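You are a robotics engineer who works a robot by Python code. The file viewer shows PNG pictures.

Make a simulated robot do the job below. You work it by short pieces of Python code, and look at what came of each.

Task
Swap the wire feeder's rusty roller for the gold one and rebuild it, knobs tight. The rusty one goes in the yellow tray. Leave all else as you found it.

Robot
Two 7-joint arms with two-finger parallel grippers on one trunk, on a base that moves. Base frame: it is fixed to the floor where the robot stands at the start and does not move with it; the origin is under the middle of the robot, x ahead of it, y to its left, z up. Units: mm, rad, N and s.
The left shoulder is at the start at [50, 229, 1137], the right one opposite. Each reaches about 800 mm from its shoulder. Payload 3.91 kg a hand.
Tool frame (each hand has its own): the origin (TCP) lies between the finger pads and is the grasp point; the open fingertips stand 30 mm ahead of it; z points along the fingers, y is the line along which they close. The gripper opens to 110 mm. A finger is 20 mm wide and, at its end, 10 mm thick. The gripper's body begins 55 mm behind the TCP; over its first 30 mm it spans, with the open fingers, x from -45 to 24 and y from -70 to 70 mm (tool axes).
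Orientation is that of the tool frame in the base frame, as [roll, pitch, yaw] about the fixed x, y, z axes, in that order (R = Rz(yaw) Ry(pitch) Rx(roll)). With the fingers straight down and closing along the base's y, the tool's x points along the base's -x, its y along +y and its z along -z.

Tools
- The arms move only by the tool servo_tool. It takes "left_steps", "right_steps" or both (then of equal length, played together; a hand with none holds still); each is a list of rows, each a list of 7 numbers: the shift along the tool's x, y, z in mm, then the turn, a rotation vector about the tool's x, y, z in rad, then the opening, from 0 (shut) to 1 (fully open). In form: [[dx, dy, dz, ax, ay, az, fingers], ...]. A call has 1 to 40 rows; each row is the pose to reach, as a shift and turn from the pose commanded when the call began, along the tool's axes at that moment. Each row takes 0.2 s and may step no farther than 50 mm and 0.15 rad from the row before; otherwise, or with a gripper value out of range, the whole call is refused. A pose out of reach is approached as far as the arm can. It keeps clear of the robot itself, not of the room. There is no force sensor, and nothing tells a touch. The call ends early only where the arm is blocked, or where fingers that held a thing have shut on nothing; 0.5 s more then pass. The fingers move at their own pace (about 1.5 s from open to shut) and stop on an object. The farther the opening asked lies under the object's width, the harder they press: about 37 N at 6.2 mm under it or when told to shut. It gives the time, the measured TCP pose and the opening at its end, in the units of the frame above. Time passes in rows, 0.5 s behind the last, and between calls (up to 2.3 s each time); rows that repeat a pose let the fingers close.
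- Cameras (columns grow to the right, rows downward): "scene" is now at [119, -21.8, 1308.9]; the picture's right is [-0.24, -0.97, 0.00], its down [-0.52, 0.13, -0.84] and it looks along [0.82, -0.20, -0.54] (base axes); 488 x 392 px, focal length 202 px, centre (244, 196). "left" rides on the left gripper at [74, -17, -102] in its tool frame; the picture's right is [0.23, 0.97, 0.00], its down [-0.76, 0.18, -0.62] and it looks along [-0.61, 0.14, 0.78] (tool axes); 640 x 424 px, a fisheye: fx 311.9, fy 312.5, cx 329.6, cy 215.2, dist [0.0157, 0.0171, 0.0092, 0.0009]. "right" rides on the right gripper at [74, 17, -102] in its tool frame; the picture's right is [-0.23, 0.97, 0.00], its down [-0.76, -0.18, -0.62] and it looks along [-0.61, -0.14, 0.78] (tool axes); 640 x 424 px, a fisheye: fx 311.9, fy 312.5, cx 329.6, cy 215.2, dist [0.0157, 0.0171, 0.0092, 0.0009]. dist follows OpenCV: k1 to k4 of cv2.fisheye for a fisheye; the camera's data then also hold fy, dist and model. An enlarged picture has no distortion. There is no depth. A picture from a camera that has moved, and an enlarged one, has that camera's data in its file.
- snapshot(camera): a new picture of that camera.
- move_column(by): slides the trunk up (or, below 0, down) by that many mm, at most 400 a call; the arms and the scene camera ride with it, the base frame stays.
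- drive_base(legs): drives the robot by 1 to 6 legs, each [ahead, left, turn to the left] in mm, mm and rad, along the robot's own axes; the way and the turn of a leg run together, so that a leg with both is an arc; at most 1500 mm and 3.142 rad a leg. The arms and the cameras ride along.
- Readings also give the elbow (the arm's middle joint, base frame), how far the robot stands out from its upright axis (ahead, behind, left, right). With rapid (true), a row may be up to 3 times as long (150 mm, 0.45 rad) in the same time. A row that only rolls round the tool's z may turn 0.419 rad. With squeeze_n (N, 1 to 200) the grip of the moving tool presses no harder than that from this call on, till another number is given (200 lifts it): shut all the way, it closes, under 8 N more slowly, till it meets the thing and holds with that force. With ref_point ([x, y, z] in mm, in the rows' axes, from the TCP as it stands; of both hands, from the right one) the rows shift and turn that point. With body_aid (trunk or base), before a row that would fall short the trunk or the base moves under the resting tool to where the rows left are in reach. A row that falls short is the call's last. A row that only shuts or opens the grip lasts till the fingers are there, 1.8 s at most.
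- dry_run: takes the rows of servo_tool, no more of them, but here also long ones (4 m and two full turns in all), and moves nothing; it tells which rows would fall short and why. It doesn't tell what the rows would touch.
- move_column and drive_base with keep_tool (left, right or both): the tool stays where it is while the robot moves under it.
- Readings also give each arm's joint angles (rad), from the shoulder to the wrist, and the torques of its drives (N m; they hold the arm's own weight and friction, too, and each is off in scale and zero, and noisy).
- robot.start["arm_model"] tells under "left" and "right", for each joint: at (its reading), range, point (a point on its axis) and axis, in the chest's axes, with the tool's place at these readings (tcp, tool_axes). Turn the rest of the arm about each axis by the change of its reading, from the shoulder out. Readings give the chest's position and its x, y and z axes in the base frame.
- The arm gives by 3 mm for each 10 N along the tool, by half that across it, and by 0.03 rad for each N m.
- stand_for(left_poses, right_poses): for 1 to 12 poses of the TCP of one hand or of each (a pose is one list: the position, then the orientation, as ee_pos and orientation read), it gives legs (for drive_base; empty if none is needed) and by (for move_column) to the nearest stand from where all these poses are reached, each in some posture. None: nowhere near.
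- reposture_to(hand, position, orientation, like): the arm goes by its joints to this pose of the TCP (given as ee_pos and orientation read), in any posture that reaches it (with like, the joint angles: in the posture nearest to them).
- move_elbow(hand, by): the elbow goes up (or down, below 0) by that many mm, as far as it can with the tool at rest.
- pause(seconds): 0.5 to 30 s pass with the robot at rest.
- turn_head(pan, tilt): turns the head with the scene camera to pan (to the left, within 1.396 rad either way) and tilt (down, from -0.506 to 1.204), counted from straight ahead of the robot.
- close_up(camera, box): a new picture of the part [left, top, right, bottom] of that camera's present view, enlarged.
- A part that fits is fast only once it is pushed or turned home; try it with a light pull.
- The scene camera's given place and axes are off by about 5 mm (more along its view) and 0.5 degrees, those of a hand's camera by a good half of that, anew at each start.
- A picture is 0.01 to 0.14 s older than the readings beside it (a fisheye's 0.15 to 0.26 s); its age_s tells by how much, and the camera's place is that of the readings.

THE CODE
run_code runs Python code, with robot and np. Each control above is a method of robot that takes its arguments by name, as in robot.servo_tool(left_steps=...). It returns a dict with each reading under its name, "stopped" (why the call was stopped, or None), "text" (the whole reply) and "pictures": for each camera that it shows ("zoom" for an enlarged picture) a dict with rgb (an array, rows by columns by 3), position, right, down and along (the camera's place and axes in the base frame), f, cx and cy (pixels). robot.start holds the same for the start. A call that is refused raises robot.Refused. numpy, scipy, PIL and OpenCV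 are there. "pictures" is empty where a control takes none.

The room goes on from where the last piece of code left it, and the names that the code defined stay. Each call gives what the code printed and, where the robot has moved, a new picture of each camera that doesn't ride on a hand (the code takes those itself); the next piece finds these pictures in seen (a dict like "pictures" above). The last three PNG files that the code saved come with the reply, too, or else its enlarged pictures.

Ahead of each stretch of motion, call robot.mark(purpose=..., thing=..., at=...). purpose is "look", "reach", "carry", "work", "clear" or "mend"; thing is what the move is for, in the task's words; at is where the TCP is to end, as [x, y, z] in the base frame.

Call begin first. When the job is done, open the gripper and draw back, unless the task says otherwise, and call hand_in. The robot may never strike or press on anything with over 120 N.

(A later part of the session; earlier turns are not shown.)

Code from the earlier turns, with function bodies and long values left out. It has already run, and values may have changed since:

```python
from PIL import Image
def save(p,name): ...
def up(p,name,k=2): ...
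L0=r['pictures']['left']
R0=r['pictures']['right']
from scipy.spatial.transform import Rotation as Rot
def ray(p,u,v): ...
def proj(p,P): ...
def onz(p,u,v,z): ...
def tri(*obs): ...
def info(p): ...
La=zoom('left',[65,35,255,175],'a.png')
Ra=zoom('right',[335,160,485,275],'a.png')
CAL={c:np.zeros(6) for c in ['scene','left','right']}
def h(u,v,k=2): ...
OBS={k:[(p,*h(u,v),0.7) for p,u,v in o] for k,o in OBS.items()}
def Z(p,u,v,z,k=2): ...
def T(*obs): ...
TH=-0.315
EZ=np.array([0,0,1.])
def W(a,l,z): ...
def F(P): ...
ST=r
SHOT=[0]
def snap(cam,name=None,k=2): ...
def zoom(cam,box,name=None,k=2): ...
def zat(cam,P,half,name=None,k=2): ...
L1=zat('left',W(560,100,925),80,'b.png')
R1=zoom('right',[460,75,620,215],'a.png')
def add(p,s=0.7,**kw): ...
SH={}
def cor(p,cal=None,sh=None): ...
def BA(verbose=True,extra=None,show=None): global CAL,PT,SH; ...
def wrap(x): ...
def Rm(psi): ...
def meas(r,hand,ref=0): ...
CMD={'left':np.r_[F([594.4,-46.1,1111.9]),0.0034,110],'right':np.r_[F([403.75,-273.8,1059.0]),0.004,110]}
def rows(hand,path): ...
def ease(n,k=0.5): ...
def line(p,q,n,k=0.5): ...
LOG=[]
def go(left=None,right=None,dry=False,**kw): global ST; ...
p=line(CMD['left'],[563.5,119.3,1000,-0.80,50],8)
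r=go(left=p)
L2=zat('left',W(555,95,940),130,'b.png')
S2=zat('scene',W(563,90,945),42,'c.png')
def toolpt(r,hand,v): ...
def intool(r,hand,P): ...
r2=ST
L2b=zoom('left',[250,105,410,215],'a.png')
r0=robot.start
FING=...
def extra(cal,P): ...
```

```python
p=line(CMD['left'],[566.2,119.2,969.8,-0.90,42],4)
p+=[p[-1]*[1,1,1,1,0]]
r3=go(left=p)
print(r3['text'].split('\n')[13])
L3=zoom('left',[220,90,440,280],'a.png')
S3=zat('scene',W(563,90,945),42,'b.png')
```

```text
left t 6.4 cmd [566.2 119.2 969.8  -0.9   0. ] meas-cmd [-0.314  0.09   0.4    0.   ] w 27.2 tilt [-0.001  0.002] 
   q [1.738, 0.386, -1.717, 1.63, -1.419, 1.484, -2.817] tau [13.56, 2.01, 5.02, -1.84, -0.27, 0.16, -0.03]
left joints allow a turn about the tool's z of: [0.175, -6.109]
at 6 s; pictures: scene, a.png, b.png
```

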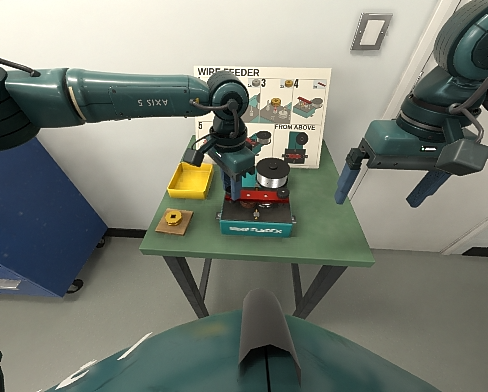

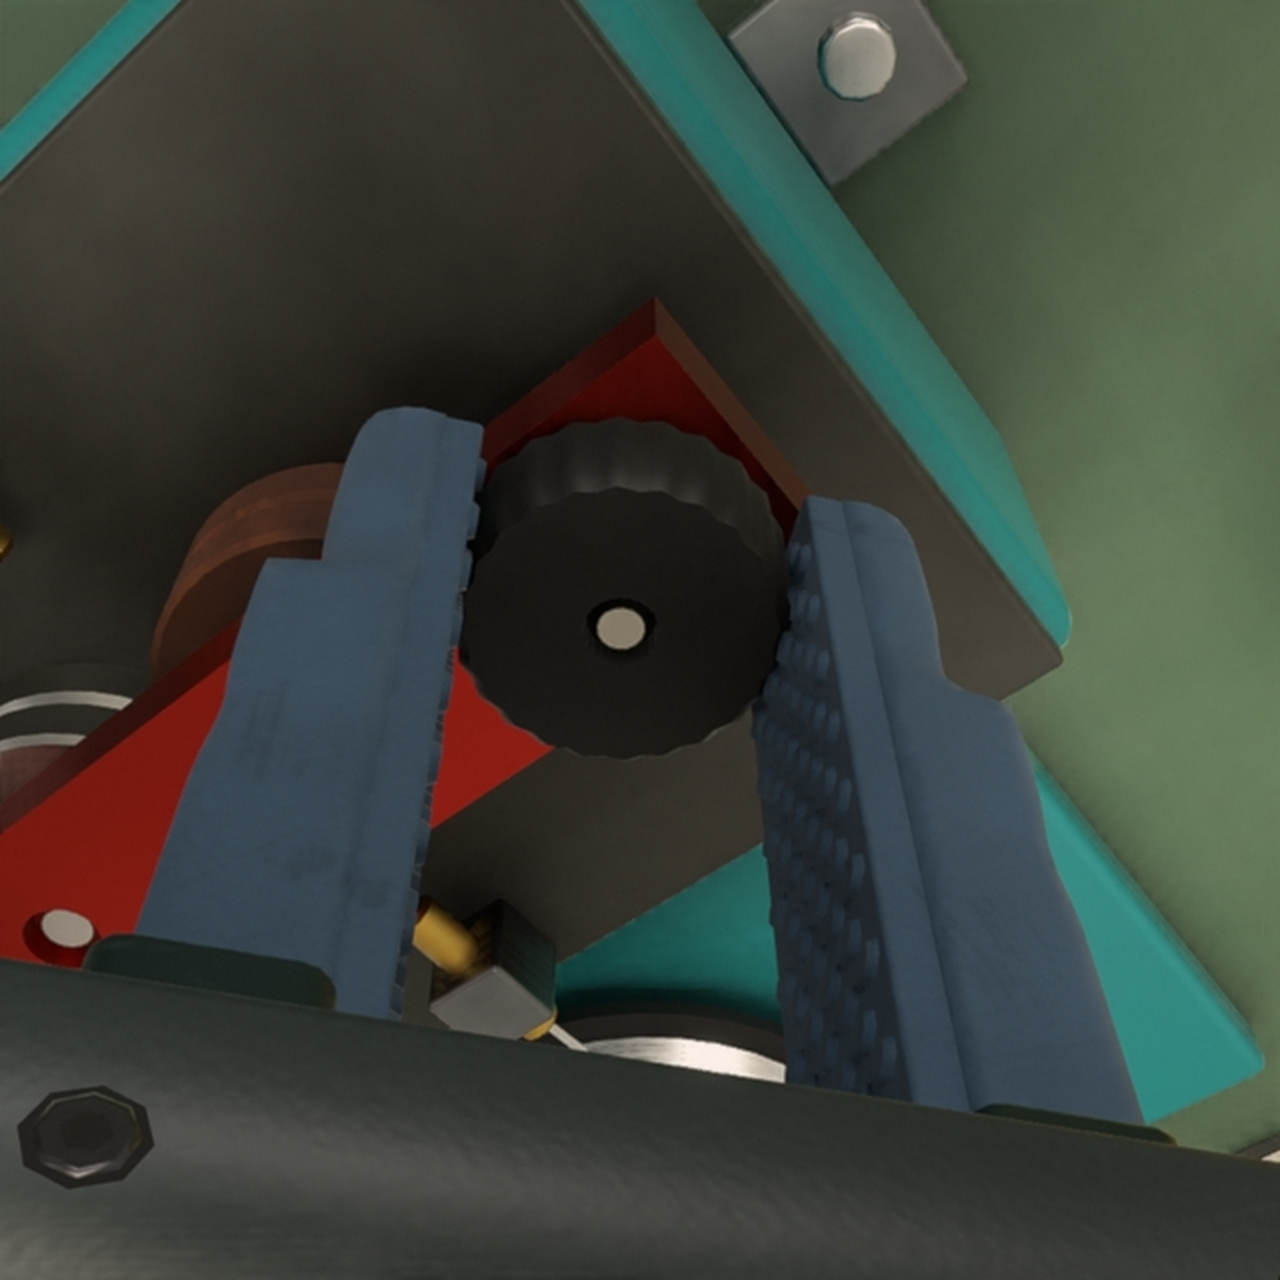

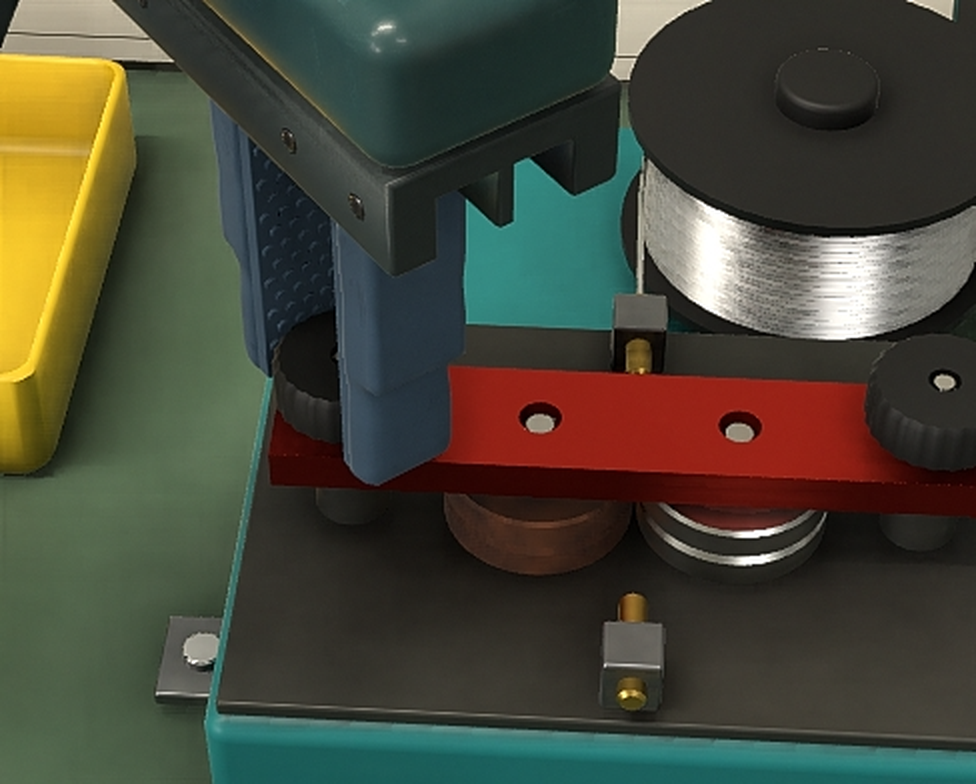

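```python
add(L3,studL=(621,628),pinD=(67,928),bFLt=(657,336),bFLb=(655,296),boltL=(858,59),pBL=(1064,660))
FING+=[(L3,r3,1,-1,483,424,1.5),(L3,r3,1,1,807,496,1.5)]
BA(extra=extra,show=['studL','studR','pinD','pinS','bFLt','pFL','boltL','hFR'])
def tz(p,r,u,v,zt):
    # point in the tool frame on the plane tool z = zt
    hd=p['cam']; o,d=ray(cor(p,None,{}),*h(u,v)); a=intool(r,hd,o); b=intool(r,hd,o+d)-a
    return a+b*(zt-a[2])/b[2]
def truetcp(p,r):
    # TCP in world from the fitted camera pose
    hd=p['cam']; q0=cor(p,None,{}); q1=cor(p)
    M0=np.stack([q0['right'],q0['down'],q0['along']],1);M1=np.stack([q1['right'],q1['down'],q1['along']],1)
    f=lambda X:q1['position']+M1@M0.T@(X-q0['position'])
    return F(f(toolpt(r,hd,[0,0,0]))),F(f(toolpt(r,hd,[0,0,30])))
print(truetcp(L3,r3),truetcp(L2,r2))
zt=truetcp(L3,r3)[0][2]-PT['studL'][2]
print(tz(L3,r3,621,628,zt),tz(L3,r3,483,424,29.8),tz(L3,r3,807,496,29.8))
```

```text
cost 484.3190694353792 246
scene [-3.5  3.8 12. ] [ 6.5  2.7 -2.3] sd [1.2 1.3 0.8] [2.7 2.6 1.7]
left [-0.1  0.9 -1.9] [ 1.6 -0.2  6.9] sd [0.3 0.3 0.4] [2.  1.8 1.6]
right [0.4 0.  1. ] [ 2.4 -2.3 -1.2] sd [0.4 0.5 0.6] [2.8 2.2 1.8]
studL [565.09 119.23 951.71] [0.4 0.3 0.6] [0.5, 0.5, 0.5, 0.2, 0.3, 0.3, 0.4]
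studR [564.42  -0.69 951.69] [0.4 0.4 0.6] [0.5, 0.5, 0.8, 0.3, 0.1]
pinD [564.89  79.71 935.12] [0.4 0.3 0.6] [0.2, 0.4, 0.8, 0.1, 0.4, 0.5, 0.5, 0.4, 156.4]
pinS [564.53  38.85 935.11] [0.4 0.3 0.6] [0.4, 0.2, 0.2, 0.2, 0.3, 0.5, 0.2]
bFLt [551.4  134.19 936.61] [0.4 0.3 0.6] [0.6, 0.2, 0.4, 0.2, 2.2, 0.3, 0.5]
pFL [508.65 141.11 908.92] [0.4 0.3 0.6] [0.7, 1.0, 0.8, 0.2, 0.2, 0.7, 0.1]
boltL [565.23 156.36 856.67] [0.5 0.4 1. ] [1.1, 0.9, 0.4, 0.3, 1.0, 0.4]
hFR [530.98 261.39 876.42] [0.6 0.5 0.8] [0.2, 0.5, 0.1]
(array([566.577, 118.295, 970.088]), array([566.551, 118.33 , 940.088])) (array([561.622, 119.463, 999.006]), array([561.63 , 119.468, 969.006]))
[ 1.712 -0.604 18.376] [ 12.342 -15.223  29.8  ] [11.89  14.138 29.8  ]
at 6 s; pictures: none, as the robot has not moved
```

```python
OBS['pinS'].append(OBS['pinD'].pop())
for p,r in [(La,r0),(L2b,r2),(L3,r3),(Ra,r0)]:
    hd=p['cam'];R=Rot.from_euler('xyz',r[hd+'_orientation']).as_matrix()
    print(intool(r,hd,p['position']),(R.T@p['M']).T.round(4).tolist(),p['f'],p['cx'],p['cy'])
L3b=zoom('left',[250,105,410,215],'a.png')
L3f=snap('left','b.png')
print(L3b['f'],L3b['cx'],L3b['cy'])
```

```text
[  71.41   -16.297 -101.61 ] [[0.2283, 0.9736, 0.0016], [-0.7608, 0.1794, -0.6237], [-0.6075, 0.1412, 0.7817]] 637.8 796.0 632.4
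[  72.927  -15.829 -102.709] [[0.2286, 0.9735, -0.0025], [-0.761, 0.1771, -0.6241], [-0.6072, 0.1446, 0.7813]] 1172.3 318.2 540.0
[  74.974  -16.525 -101.757] [[0.2279, 0.9737, -0.0021], [-0.7618, 0.177, -0.6232], [-0.6064, 0.1436, 0.7821]] 825.7 318.6 411.3
[  72.389   17.283 -100.673] [[-0.2282, 0.9736, -0.0017], [-0.763, -0.1799, -0.6208], [-0.6048, -0.1404, 0.7839]] 1206.8 -21.2 309.8
1172.3 318.2 540.0
at 6 s; pictures: a.png, b.png
```

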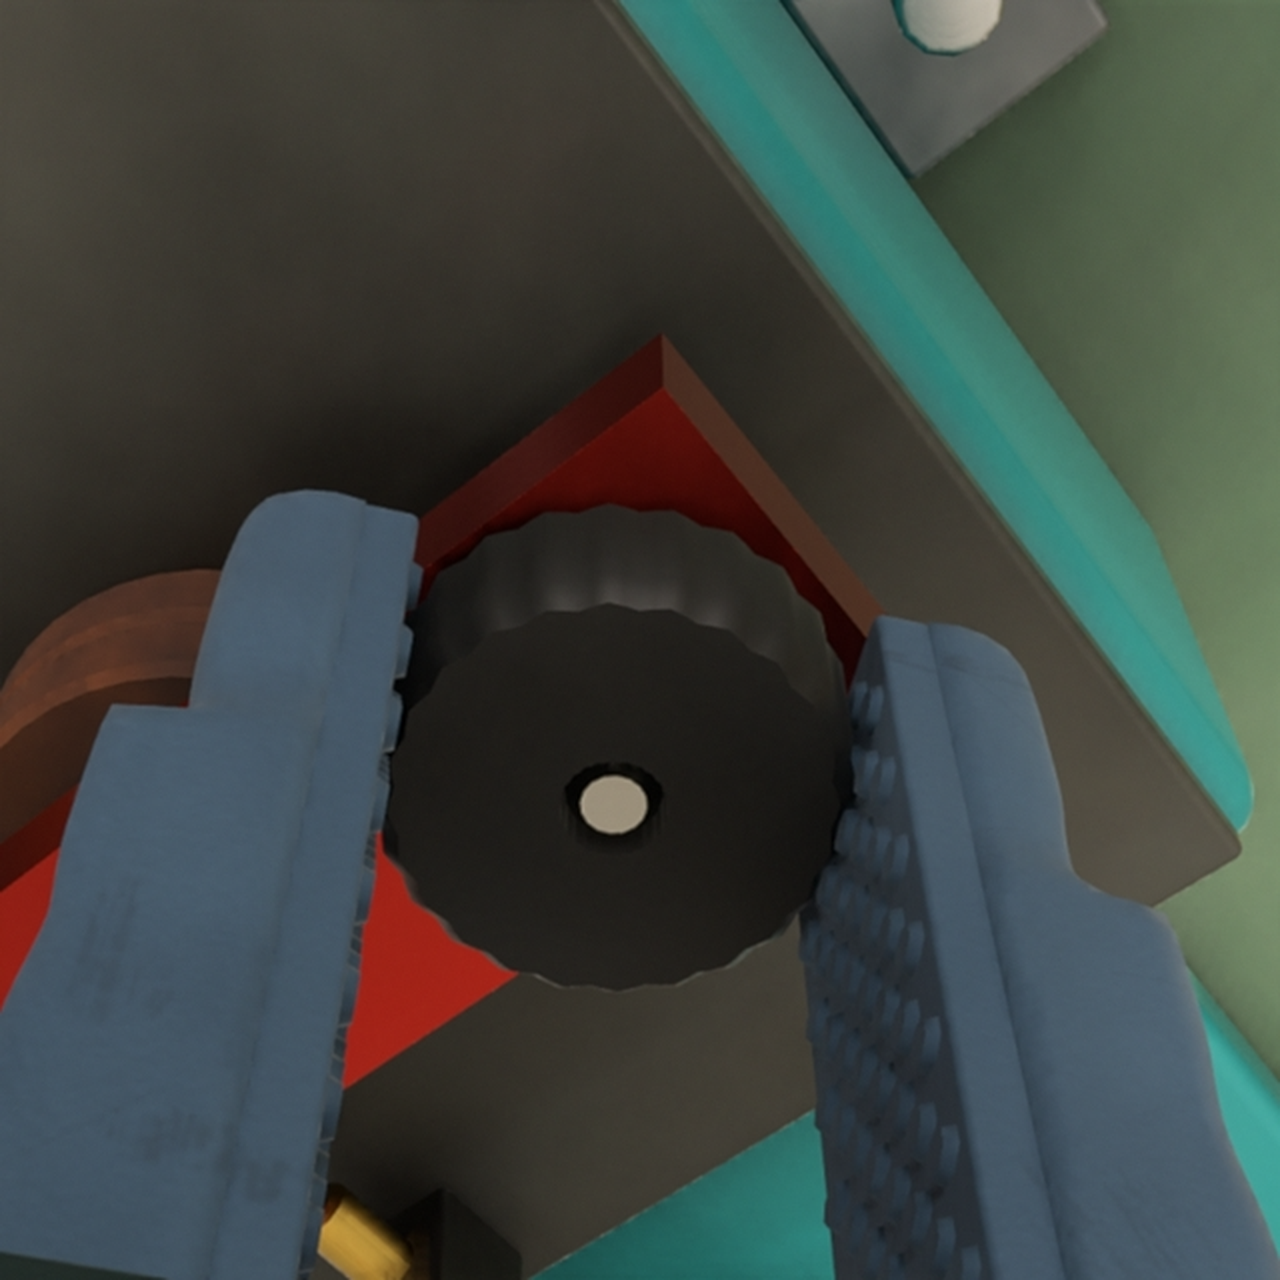

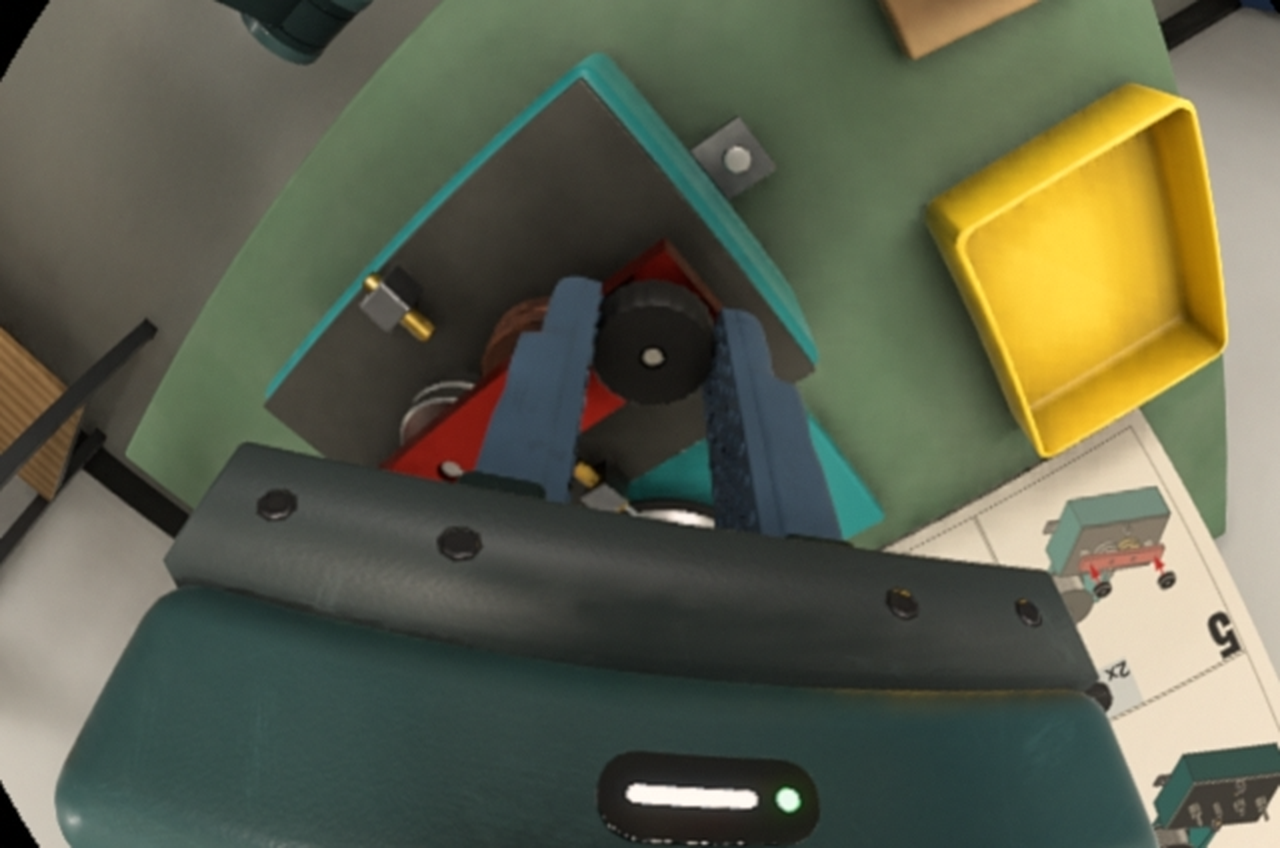

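```python
def orth(M): U,_,Vt=np.linalg.svd(M); return U@Vt
MOUNT={'left':(np.array([74,-17,-102.]),orth(np.array([[0.2282,0.9736,0],[-0.7616,0.1785,-0.6230],[-0.6066,0.1422,0.7822]]).T)),
       'right':(np.array([74,17,-102.]),orth(np.array([[-0.2282,0.9736,0],[-0.7616,-0.1785,-0.6230],[-0.6066,-0.1422,0.7822]]).T))}
def toolpose(p,fit=False):
    cor(p); t,Mm=MOUNT[p['cam']]; R=p['M']@Mm.T; P=p['position']-R@t
    if fit:
        q0=cor(p,None,{}); q1=cor(p)
        M0=np.stack([q0['right'],q0['down'],q0['along']],1);M1=np.stack([q1['right'],q1['down'],q1['along']],1)
        P=q1['position']+M1@M0.T@(P-q0['position']); R=M1@M0.T@R
    return P,R
def tcp(p,fit=False):
    P,R=toolpose(p,fit); ref=CMD[p['cam']][3]
    return np.r_[F(P),ref+wrap(np.arctan2(-R[1,0],-R[0,0])-TH-ref),F(R[:,2])[:2]]
def tcam(p,cal=None):
    t,Mm=MOUNT[p['cam']]; q=dict(p); q['position']=t; q['M']=Mm
    return cor(q,cal,{})
def tz(p,u,v,zt): return onz(tcam(p),*h(u,v),zt)
FING+=[(L3b,r3,1,-1,418,516,1.5),(L3b,r3,1,1,879,616,1.5)]
def extra(cal,P):
    out=[]; cache={}
    for p,r,sx,sy,u,v,s in FING:
        hd=p['cam']; X=np.array([sx*9.9,sy*(r[hd+'_grip_width']/2+0.9),29.8])
        if id(p) not in cache: cache[id(p)]=tcam(p,cal)
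        out+=list((proj(cache[id(p)],X)-h(u,v))/s)
    P2,R2=toolpose(L2)
    for sx,uv in [(1,(222,257)),(-1,(299,219))]:
        out+=list((proj(cor(S2,cal),P2+R2@[sx*9.9,25.9,29.8])-h(*uv))/2.5)
    return np.array(out)
SSH=np.array([.3,.3,.3,.0007,.0007,.0007])
BA(extra=extra,show=['studL','studR','pinD','pinS','bFLt','pFL','boltL','hFR'])
print(extra(CAL,PT).round(1))
print({k:(v/SSH).round(1) for k,v in SH.items()})
for p in [L1,L2,L3,R1]: print(tcp(p),tcp(p,True))
zt=tcp(L3,True)[2]-PT['studL'][2]
print(tz(L3,621,628,zt),tz(L3,483,424,29.8),tz(L3,807,496,29.8))
```

```text
cost 81.71590451778009 250
scene [-3.7  2.2 12. ] [ 6.4  2.  -3.6] sd [1.1 1.2 0.7] [2.4 2.2 1.3]
left [ 1.1  2.2 -2.2] [ 1.8 -1.   4.5] sd [0.2 0.2 0.3] [1.5 1.4 1.3]
right [ 0.7 -0.1  1.5] [-1.2 -0.  -0. ] sd [0.4 0.5 0.5] [2.3 1.8 1.4]
studL [566.04 119.88 952.71] [0.3 0.2 0.5] [0.4, 0.6, 0.2, 0.1, 0.3, 0.2, 0.1]
studR [565.64  -0.08 952.65] [0.3 0.3 0.5] [0.5, 0.6, 0.9, 0.4, 0.2]
pinD [565.97  80.43 935.88] [0.3 0.2 0.5] [0.1, 0.4, 0.6, 0.1, 0.2, 0.4, 0.1, 0.3]
pinS [565.66  39.48 935.92] [0.3 0.3 0.5] [0.5, 0.4, 0.1, 0.2, 0.1, 0.1, 0.3, 0.4]
bFLt [552.32 134.81 937.58] [0.3 0.2 0.5] [0.5, 0.3, 0.8, 0.1, 2.5, 0.4, 0.3]
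pFL [509.58 141.65 909.87] [0.3 0.2 0.5] [0.6, 1.2, 0.7, 0.4, 0.2, 1.0, 0.2]
boltL [566.04 156.91 857.65] [0.4 0.3 0.8] [1.2, 0.8, 0.3, 0.6, 1.1, 0.2]
hFR [531.57 261.91 877.25] [0.4 0.3 0.6] [0.2, 0.5, 0.1]
[-0.2  0.3  0.1  3.3  1.2 -1.  -0.3  0.4 -0.5  0.1  0.3 -1.1  0.1  1.6
  0.2 -0.7  0.8  0.5 -0.7 -0.7 -0.3  0.2  1.1  0.8 -0.9 -0.8  1.3  0.4
 -1.9 -1.1  0.5 -0.   0.9 -0.8]
{('left', 0): array([-0.3, -1. , -0.8,  0.7, -0.8,  1. ]), ('left', 1): array([ 0.1, -0.4,  0.4, -0.2, -0.3,  1.4]), ('left', 2): array([ 1.6, -1.1, -0.4,  0.6,  1.4, -1.2]), ('left', 3): array([-0.8,  1.6,  0.4, -0.6, -0.3, -0.4]), ('right', 0): array([ 0. , -0.6, -0.4,  0.4,  0. , -0.2]), ('right', 1): array([ 0.2,  1.1,  0.2, -0.6,  0. ,  0.3]), ('scene', 0): array([-0.2,  0.6, -0. , -0.8, -0.3, -0.3]), ('scene', 1): array([-0.2,  0. ,  0. ,  0.3, -0.2,  0.3]), ('scene', 2): array([-0.1, -0.4,  0. ,  0.4,  0. , -0.1])}
[ 580.823  141.07  1112.328    0.005   -0.001   -0.001] [ 580.817  141.078 1112.162    0.004   -0.001   -0.001]
[563.319 119.202 999.718  -0.804   0.003   0.002] [563.335 119.906 999.58   -0.803   0.003   0.002]
[565.783 120.479 969.975  -0.9     0.001   0.003] [566.018 119.965 970.201  -0.9     0.001   0.003]
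[ 469.883 -134.661 1058.688    0.005   -0.001    0.   ] [ 470.241 -134.67  1058.881    0.005   -0.001    0.   ]
[-0.136 -0.092 17.493] [ 10.065 -14.81   29.8  ] [ 9.716 14.807 29.8  ]
at 6 s; pictures: none, as the robot has not moved
```

```python
robot.mark(purpose="work",thing="left knob: unscrew",at=W(566.1,119.7,972).tolist())
p=line(CMD['left'],[566.1,119.7,971.8,5.12,0],17,0.25)
print(np.abs(np.diff(np.array(p)[:,3])).max())
r4=go(left=p)
print(r4['text'].split('\n')[13])
L4=zoom('left',[250,105,410,215],'a.png'); print(tcp(L4))
L4f=snap('left','b.png')
S4=zat('scene',W(563,90,945),42,'c.png')
```

```text
0.39822918786892014
left t 10.3 cmd [566.1  119.7  971.8    5.12   0.  ] meas-cmd [-0.148  0.032 -1.7    0.004] w 27.2 tilt [-0.002  0.004] 
   q [2.169, 0.19, -2.295, 1.628, -0.92, 1.051, 3.012] tau [13.98, 3.24, 3.42, -4.34, -0.53, -0.38, -0.09]
left joints allow a turn about the tool's z of: [6.109, -0.175]
[564.568 120.065 971.324   5.122  -0.002   0.002]
at 10 s; pictures: scene, a.png, b.png, c.png
```

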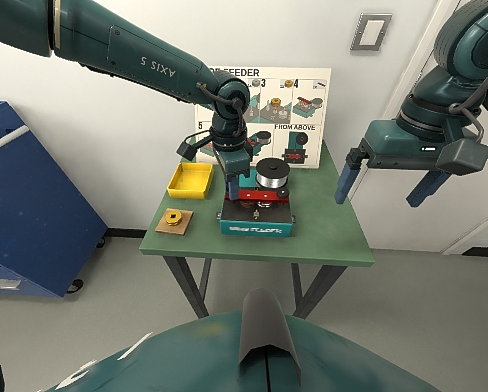

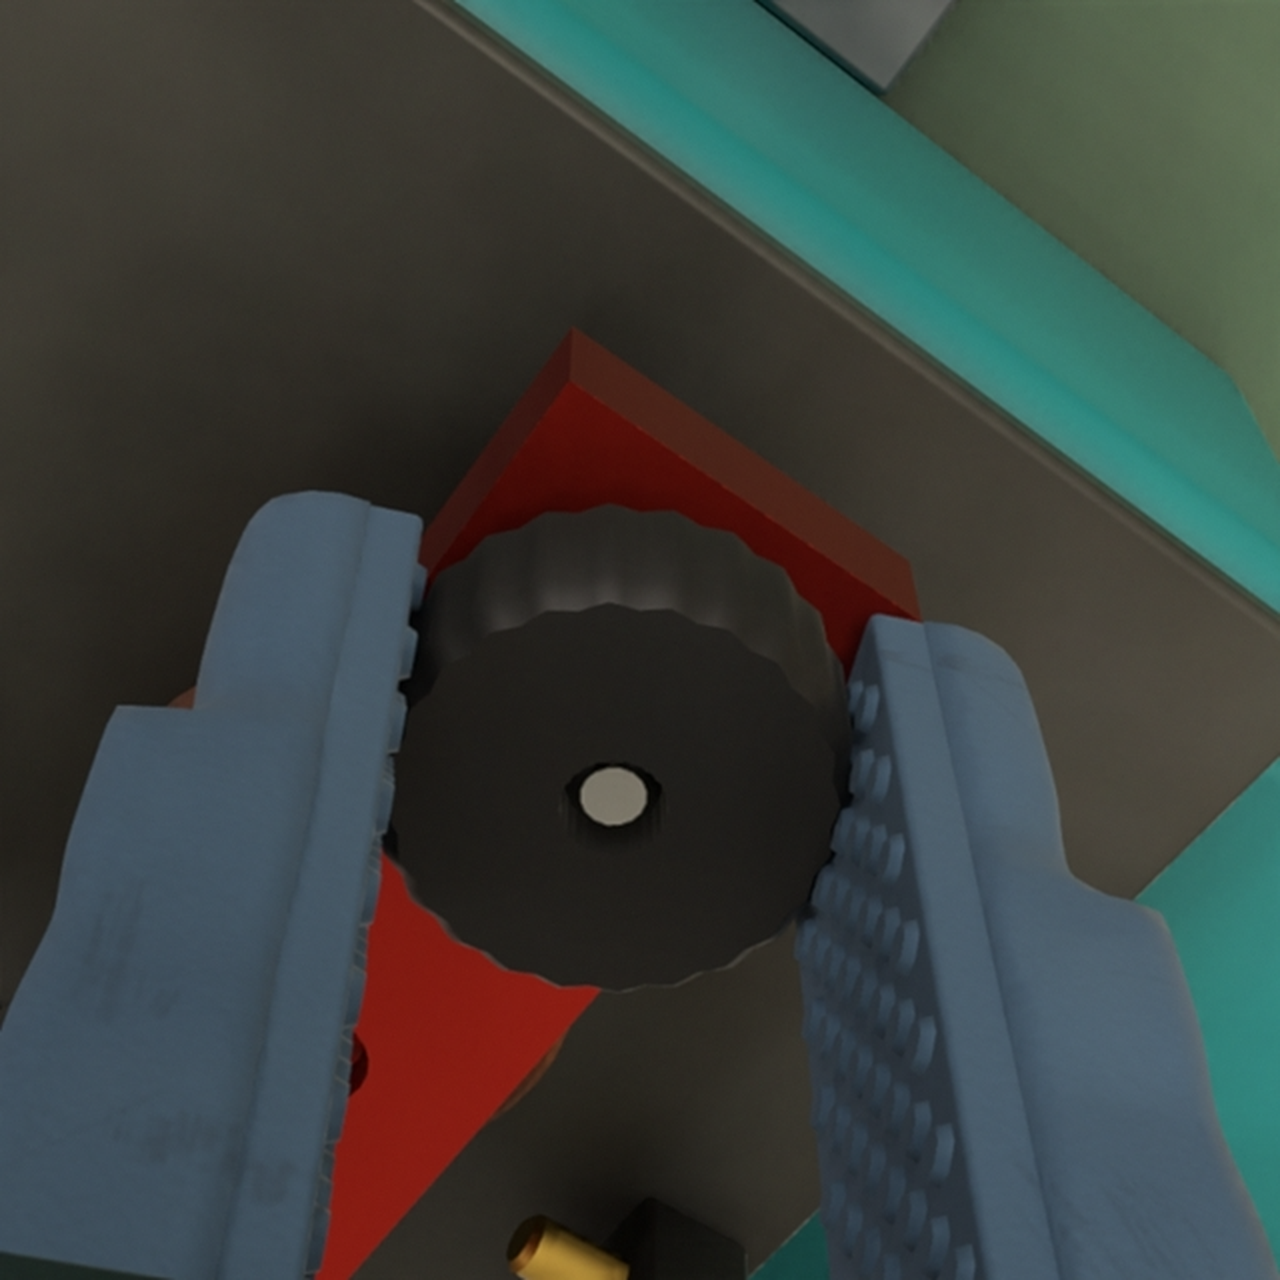

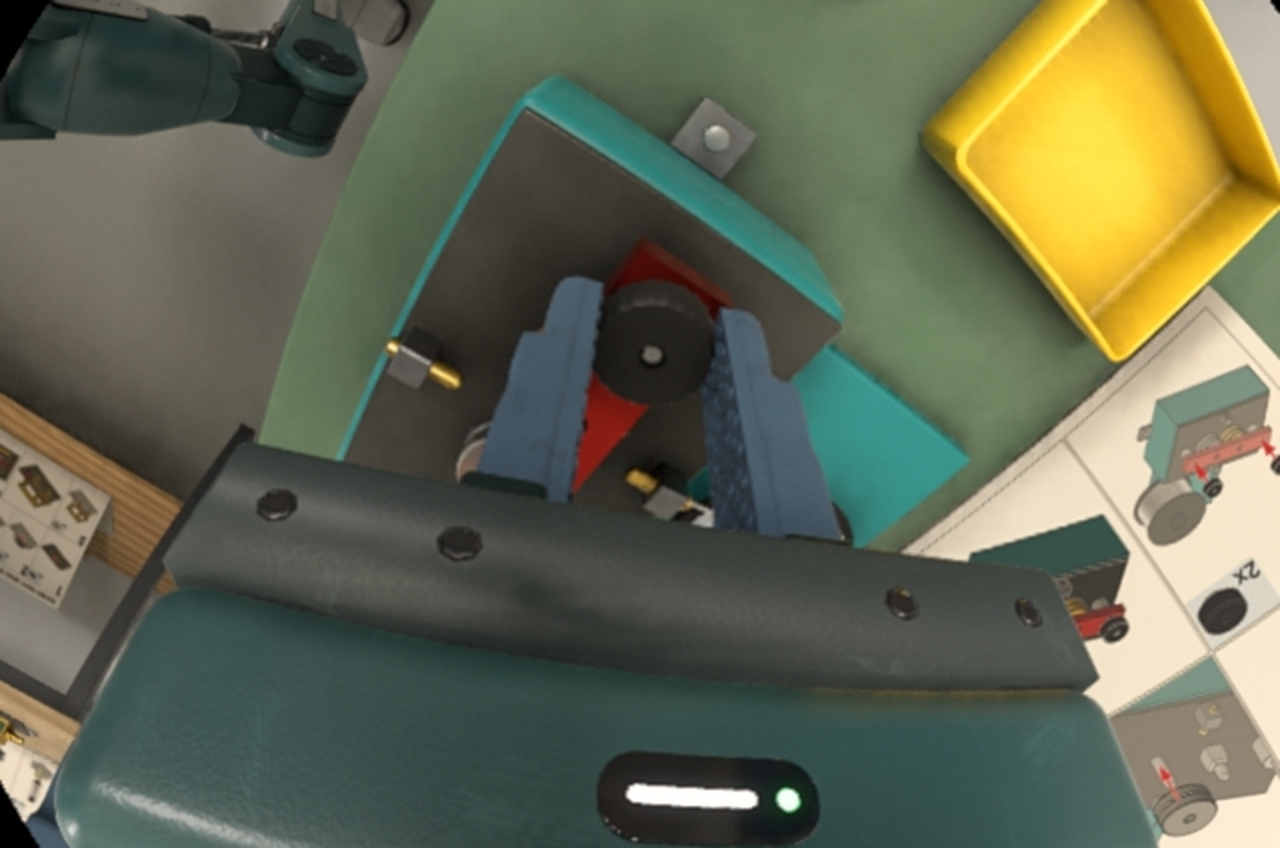

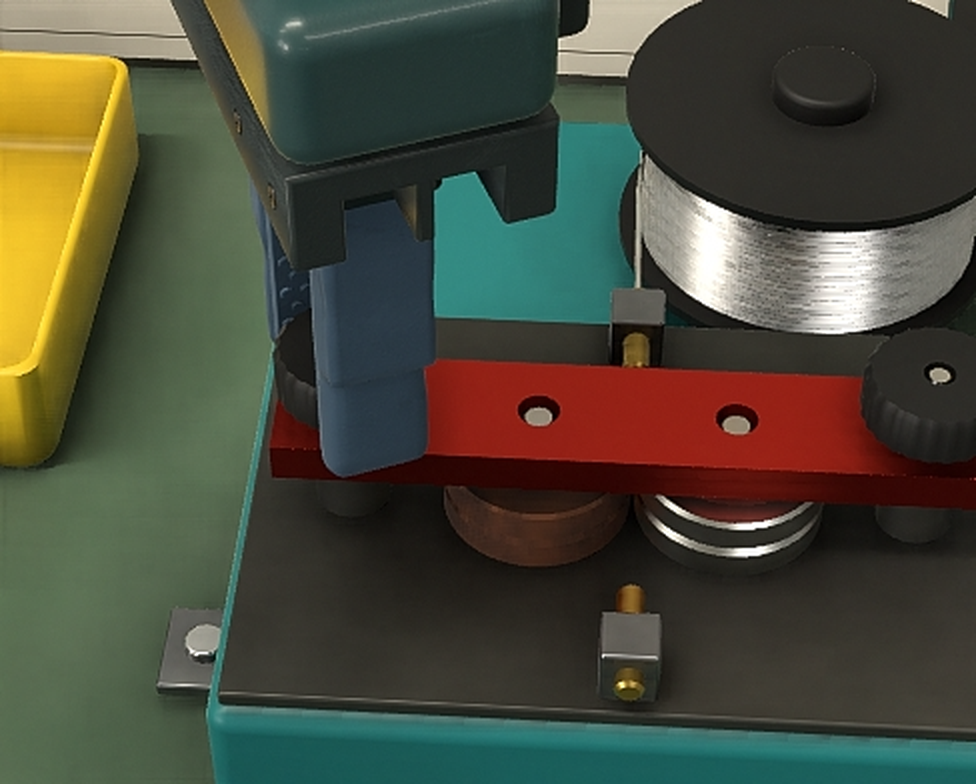

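```python
def studpx(p,c=(307,400),rad=40):
    g=p['rgb'].astype(float).min(2); y,x=np.mgrid[:640,:640]
    m=(np.hypot(x-c[0],y-c[1])<rad); thr=(g[m].max()+np.median(g[m]))/2; m&=g>thr
    return x[m].mean(),y[m].mean(),y[m].max(),m.sum()
def axz(p,u,v,x0=0):
    o,d=ray(tcam(p),u,v); return o+d*(x0-o[0])/d[0]
for p in (L3b,L4): s=studpx(p); print(s,axz(p,*s[:2],-0.14))
def stroke(hand,al,z0,z1,ps0,ps1,opn=38,nb=15,nf=16,**kw):
    c=CMD[hand].copy(); c[4]=opn
    p=[c]+line(c,[*al,z0,ps0,opn],nb,0.15)
    g=p[-1]*[1,1,1,1,0]
    p+=[g]+line(g,[*al,z1,ps1,0],nf,0.25)
    return go(**{hand:p},**kw)
KL=(566.1,119.7)
r5=stroke('left',KL,970.8,973.5,-0.75,4.95)
L5=zoom('left',[250,105,410,215],'a.png',1); print(tcp(L5)); s=studpx(L5); print(s,axz(L5,*s[:2],-0.14))
```

```text
(np.float64(306.2909836065574), np.float64(401.78688524590166), np.int64(416), np.int64(732)) [-0.14  -0.097 17.432]
(np.float64(306.3503448275862), np.float64(397.67034482758623), np.int64(412), np.int64(725)) [-0.14  -0.095 18.386]
Traceback (most recent call last):
  File "code18", line 16, in <module>
    r5=stroke('left',KL,970.8,973.5,-0.75,4.95)
  File "code18", line 14, in stroke
    return go(**{hand:p},**kw)
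  File "code10", line 29, in go
    r=robot.servo_tool(**args,**kw); ST=r; SHOT[0]+=1
Refused: row 9 steps farther than a row can; nothing moved
at 10 s; pictures: scene
```

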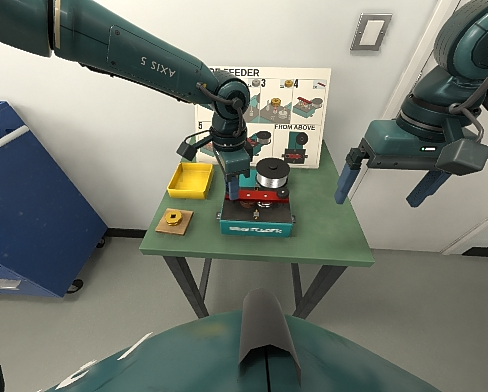

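```python
def nrows(dpsi,k): return int(np.ceil(abs(dpsi)*(1+k/2)/0.415))
def stroke(hand,al,z0,z1,ps0,ps1,opn=38,**kw):
    c=CMD[hand].copy(); c[4]=opn
    p=[c]+line(c,[*al,z0,ps0,opn],nrows(ps0-c[3],.15),0.15)
    g=p[-1]*[1,1,1,1,0]
    p+=[g]+line(g,[*al,z1,ps1,0],nrows(ps1-ps0,.18),0.18)
    return go(**{hand:p},**kw)
r5=stroke('left',KL,970.8,973.5,-0.75,4.95)
L5=zoom('left',[250,105,410,215],'a.png',1); print(tcp(L5)); s=studpx(L5); print(s,axz(L5,*s[:2],-0.14))
```

```text
left t 18.2 cmd [566.1  119.7  973.5    4.95   0.  ] meas-cmd [-0.884 -1.259 -2.7    0.002] w 27.9 tilt [ 0.    -0.004] 
   q [2.138, 0.222, -2.244, 1.63, -0.972, 1.082, 2.869] tau [15.74, 4.08, 2.5, -4.66, -0.69, 1.0, 0.03]
[566.354 119.26  971.993   4.952   0.001  -0.004]
(np.float64(308.93835616438355), np.float64(385.4876712328767), np.int64(399), np.int64(730)) [-0.14   0.217 21.384]
at 18 s; pictures: scene, a.png
```

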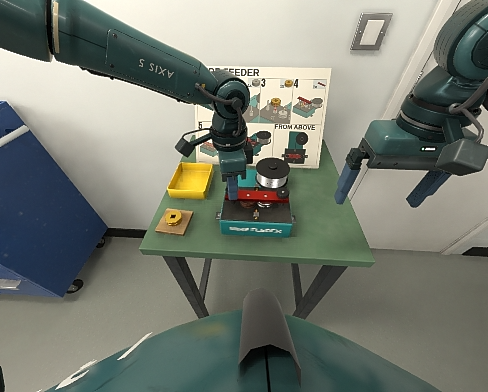

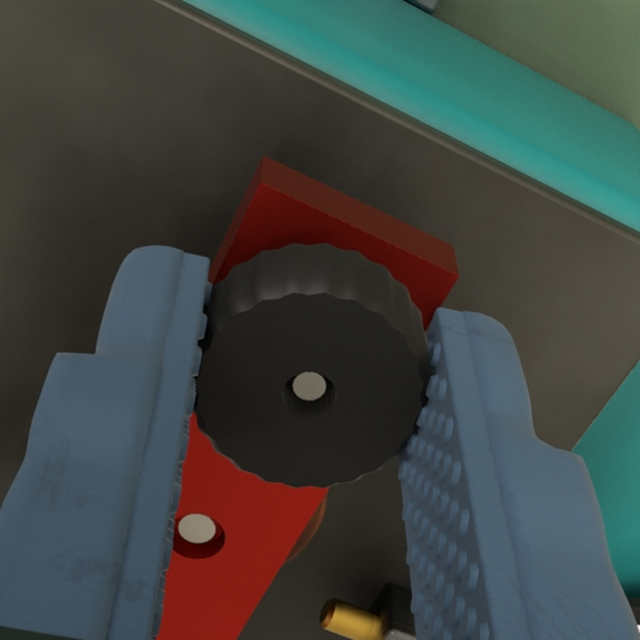

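```python
KL=(565.8,120.0)
r6=stroke('left',KL,971.7,974.5,-0.75,4.95)
L6=zoom('left',[250,105,410,215],'a.png',1); print(tcp(L6)); s=studpx(L6,(307,385)); print(s,axz(L6,*s[:2],-0.14))
```

```text
left t 25.8 cmd [565.8  120.   974.5    4.95   0.  ] meas-cmd [-0.319  0.21  -2.9    0.002] w 27.6 tilt [ 0.002 -0.004] 
   q [2.136, 0.225, -2.239, 1.63, -0.977, 1.089, 2.873] tau [15.38, 4.55, 3.38, -4.72, -0.51, 0.39, 0.02]
[566.46  118.631 973.206   4.951   0.001  -0.004]
(np.float64(308.4233226837061), np.float64(384.9185303514377), np.int64(397), np.int64(626)) [-0.14   0.151 21.496]
at 26 s; pictures: scene, a.png
```

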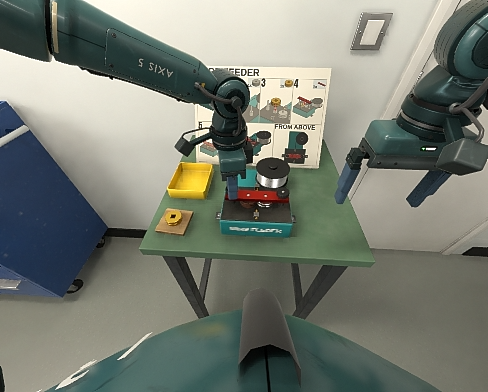

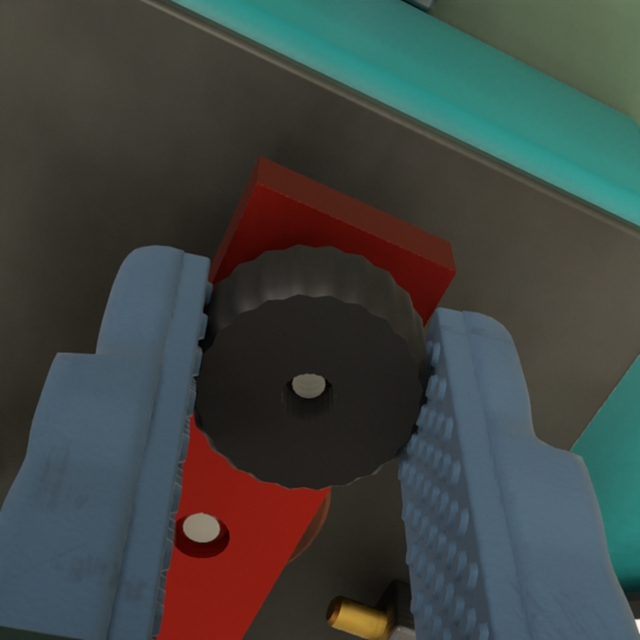

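```python
turnsL=(6.02+2*5.7)/(2*np.pi)
def strip(ps,name,box=(170,220,450,500)):
    Image.fromarray(np.hstack([np.clip(p['rgb'][box[1]:box[3],box[0]:box[2]].astype(float)*1.6,0,255).astype(np.uint8) for p in ps])).save(name)
ps=[]
for i in range(3):
    z0=969.9+turnsL
    r=stroke('left',KL,z0,z0+2.8,-0.75,4.95); turnsL+=5.7/(2*np.pi)
    p=zoom('left',[250,105,410,215]); ps.append(p); d=tcp(p)[2]-CMD['left'][2]; print('turns',turnsL,'dz',d)
    if r['stopped'] or d>-0.8: break
strip(ps,'a.png'); up(ps[-1],'b.png',1)
```

```text
left t 33.5 cmd [565.8   120.    975.472   4.95    0.   ] meas-cmd [-1.905 -0.412 -1.172 -0.   ] w 27.3 tilt [-0.003 -0.004] 
   q [2.133, 0.229, -2.232, 1.63, -0.979, 1.098, 2.871] tau [15.96, 3.96, 3.51, -3.79, -0.37, 0.58, -0.01]
turns 3.6796622842846203 dz -1.0123997354834273
left t 41.1 cmd [565.8  120.   976.38   4.95   0.  ] meas-cmd [ 0.185 -0.046 -0.18  -0.   ] w 27.0 tilt [ 0.001 -0.002] 
   q [2.128, 0.241, -2.213, 1.632, -0.997, 1.115, 2.882] tau [13.18, 3.02, 2.71, -4.23, -0.57, 0.47, 0.01]
turns 4.586845459908424 dz -0.2477115554544298
at 41 s; pictures: scene, a.png, b.png
```

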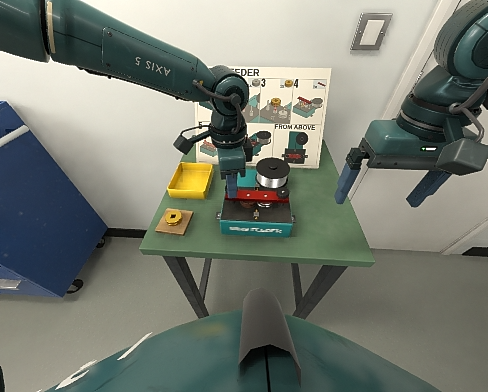

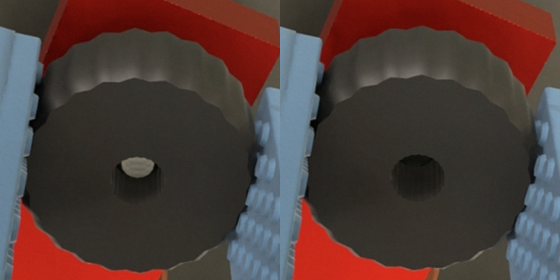

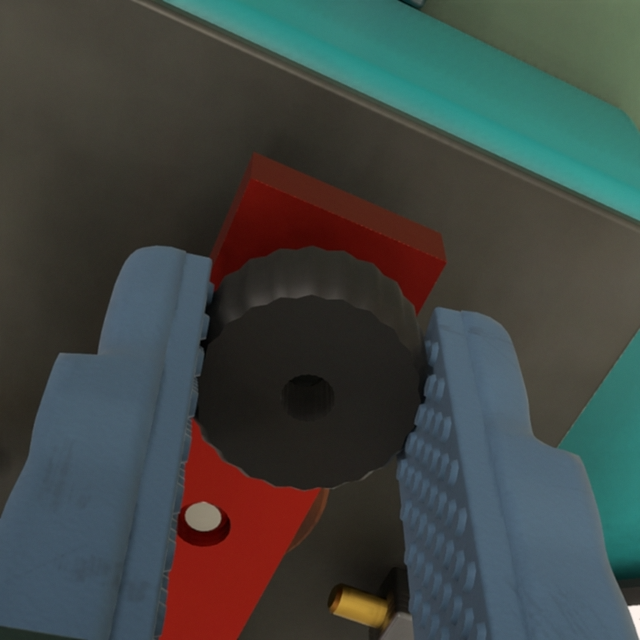

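```python
add(L2,kF=(1063,291),kB=(1120,405)); add(L1,kF=(1125,541),kB=(1088,685)); add(La,kF=(1225,916),kB=(1199,978)); add(S2,kF=(155,694),kB=(171,616))
BA(extra=extra,show=['kF','kB','dFR','boltL','studL','studR'])
def drop(p,P,u,v):
    # z of the point below P seen at pixel u,v
    zs=np.arange(-60,20,0.05); e=np.linalg.norm(proj(cor(p),P+zs[:,None]*EZ)-h(u,v),axis=1); return P[2]+zs[e.argmin()],e.min()
print(drop(S2,PT['kF'],156,703))
robot.mark(purpose="carry",thing="left knob, to the table beside the feeder",at=W(520,192,884).tolist())
r=go(left=line(CMD['left'],[*KL,995,4.95,0],4))
L9=zoom('left',[250,105,410,215],'a.png',1); print(tcp(L9))
S9=zat('scene',W(545,160,890),42,'b.png')
```

```text
cost 85.84129506722904 260
scene [-4.1  1.9 11.9] [ 6.   2.7 -3.7] sd [1.1 1.2 0.7] [2.4 2.2 1.3]
left [ 1.1  2.2 -2.2] [ 1.7 -1.5  4.4] sd [0.2 0.2 0.3] [1.4 1.4 1.3]
right [ 0.7 -0.1  1.4] [-1.3 -0.1  0. ] sd [0.4 0.5 0.5] [2.3 1.8 1.4]
kF [554.64 166.23 854.48] [0.4 0.3 0.9] [0.8, 0.2, 1.0, 0.4]
kB [577.44 166.14 855.04] [0.5 0.3 1. ] [0.5, 0.3, 1.3, 0.4]
dFR [497.99 236.85 859.64] [1.1 0.6 1.9] [0.9, 2.7]
boltL [566.09 156.86 857.57] [0.4 0.3 0.8] [1.2, 0.8, 0.5, 0.5, 1.1, 0.2]
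studL [566.07 119.86 952.72] [0.3 0.2 0.5] [0.4, 0.5, 0.2, 0.1, 0.3, 0.1, 0.1]
studR [565.66  -0.13 952.67] [0.3 0.3 0.5] [0.6, 0.6, 0.9, 0.4, 0.2]
(np.float64(851.3797473429902), np.float64(0.43792806912978677))
left t 42.2 cmd [565.8  120.   995.     4.95   0.  ] meas-cmd [ 0.731  1.183  0.    -0.001] w 27.0 tilt [0.003 0.001] 
   q [2.155, 0.248, -2.192, 1.621, -0.974, 1.157, 2.864] tau [12.77, 2.8, 3.46, -3.5, -0.14, 0.18, -0.12]
[566.39  119.904 995.4     4.946   0.003  -0.001]
at 42 s; pictures: scene, a.png, b.png
```

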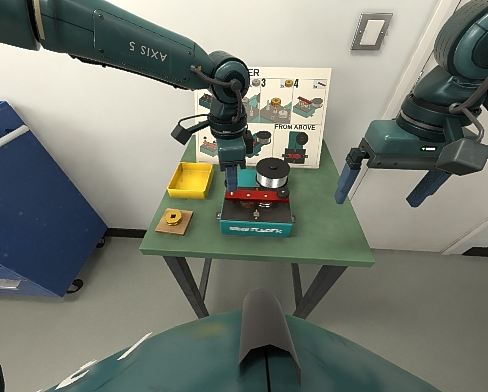

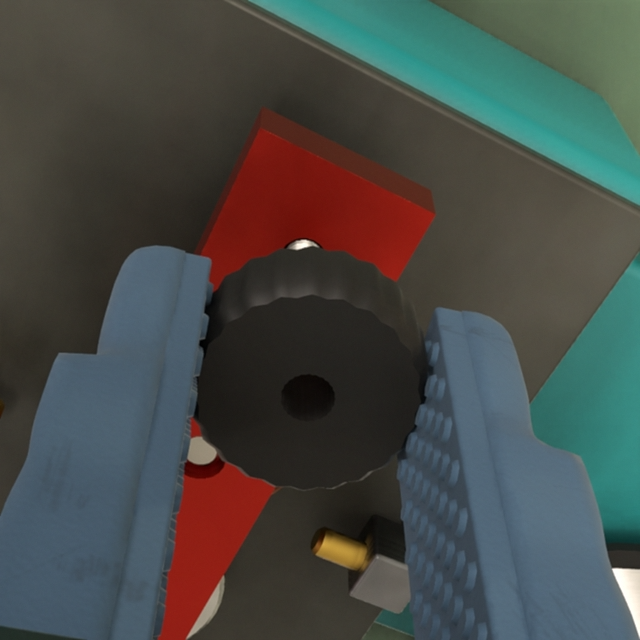

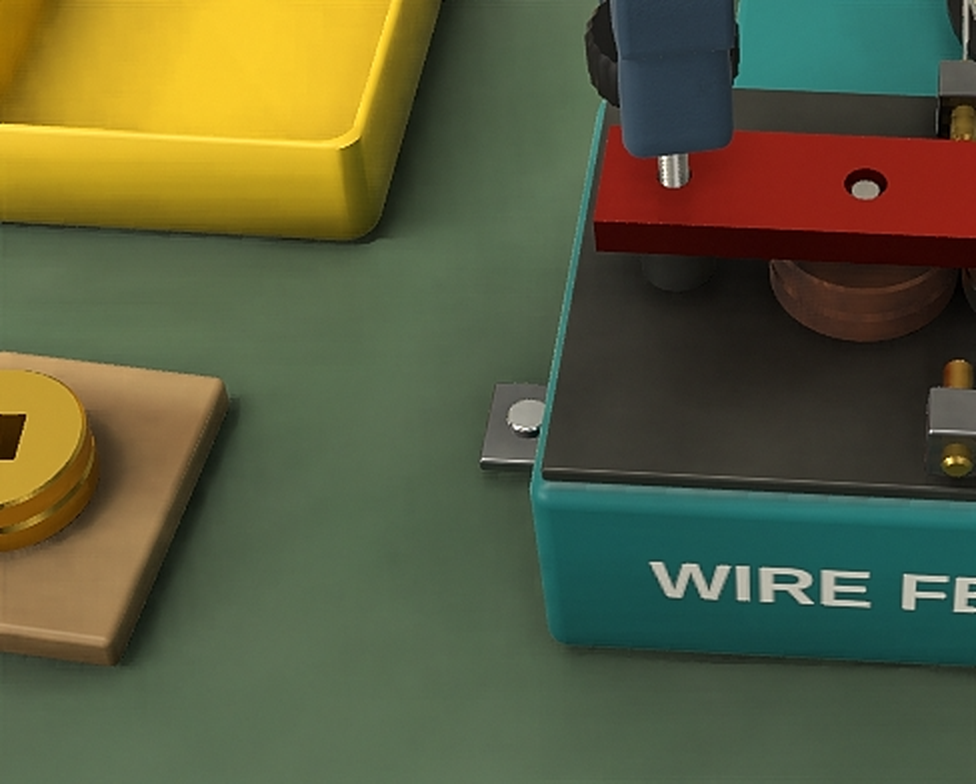

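```python
from math import comb
def bez(pts,n,k=0.6):
    pts=np.array(pts,float); m=len(pts)-1
    t=np.linspace(0,1,400); B=sum(comb(m,i)*(t**i*(1-t)**(m-i))[:,None]*pts[i] for i in range(m+1))
    s=np.r_[0,np.cumsum(np.linalg.norm(np.diff(B[:,:4]*[1,1,1,80],axis=0),axis=1))]; s/=s[-1]
    return [np.array([np.interp(e,s,B[:,j]) for j in range(5)]) for e in ease(n,k)]
PL=(520,193)
p=bez([CMD['left'],[530,190,1005,4.95,0],[*PL,990,4.95,0],[*PL,892,4.95,0]],8)
p+=line(p[-1],[*PL,883.5,4.95,0],2)
r=go(left=p)
L10=zoom('left',[250,105,410,215],'a.png',1); print(tcp(L10))
S10=zat('scene',W(520,190,880),42,'b.png')
```

```text
left t 44.5 cmd [520.   193.   883.5    4.95   0.  ] meas-cmd [-0.199 -0.064  0.6   -0.004] w 27.0 tilt [ 0.001 -0.001] 
   q [2.065, 0.405, -2.4, 1.916, -1.264, 0.876, 3.005] tau [11.91, 1.12, 3.44, -2.16, -0.23, 0.09, 0.01]
[520.507 192.944 884.759   4.944   0.002   0.   ]
at 45 s; pictures: scene, a.png, b.png
```

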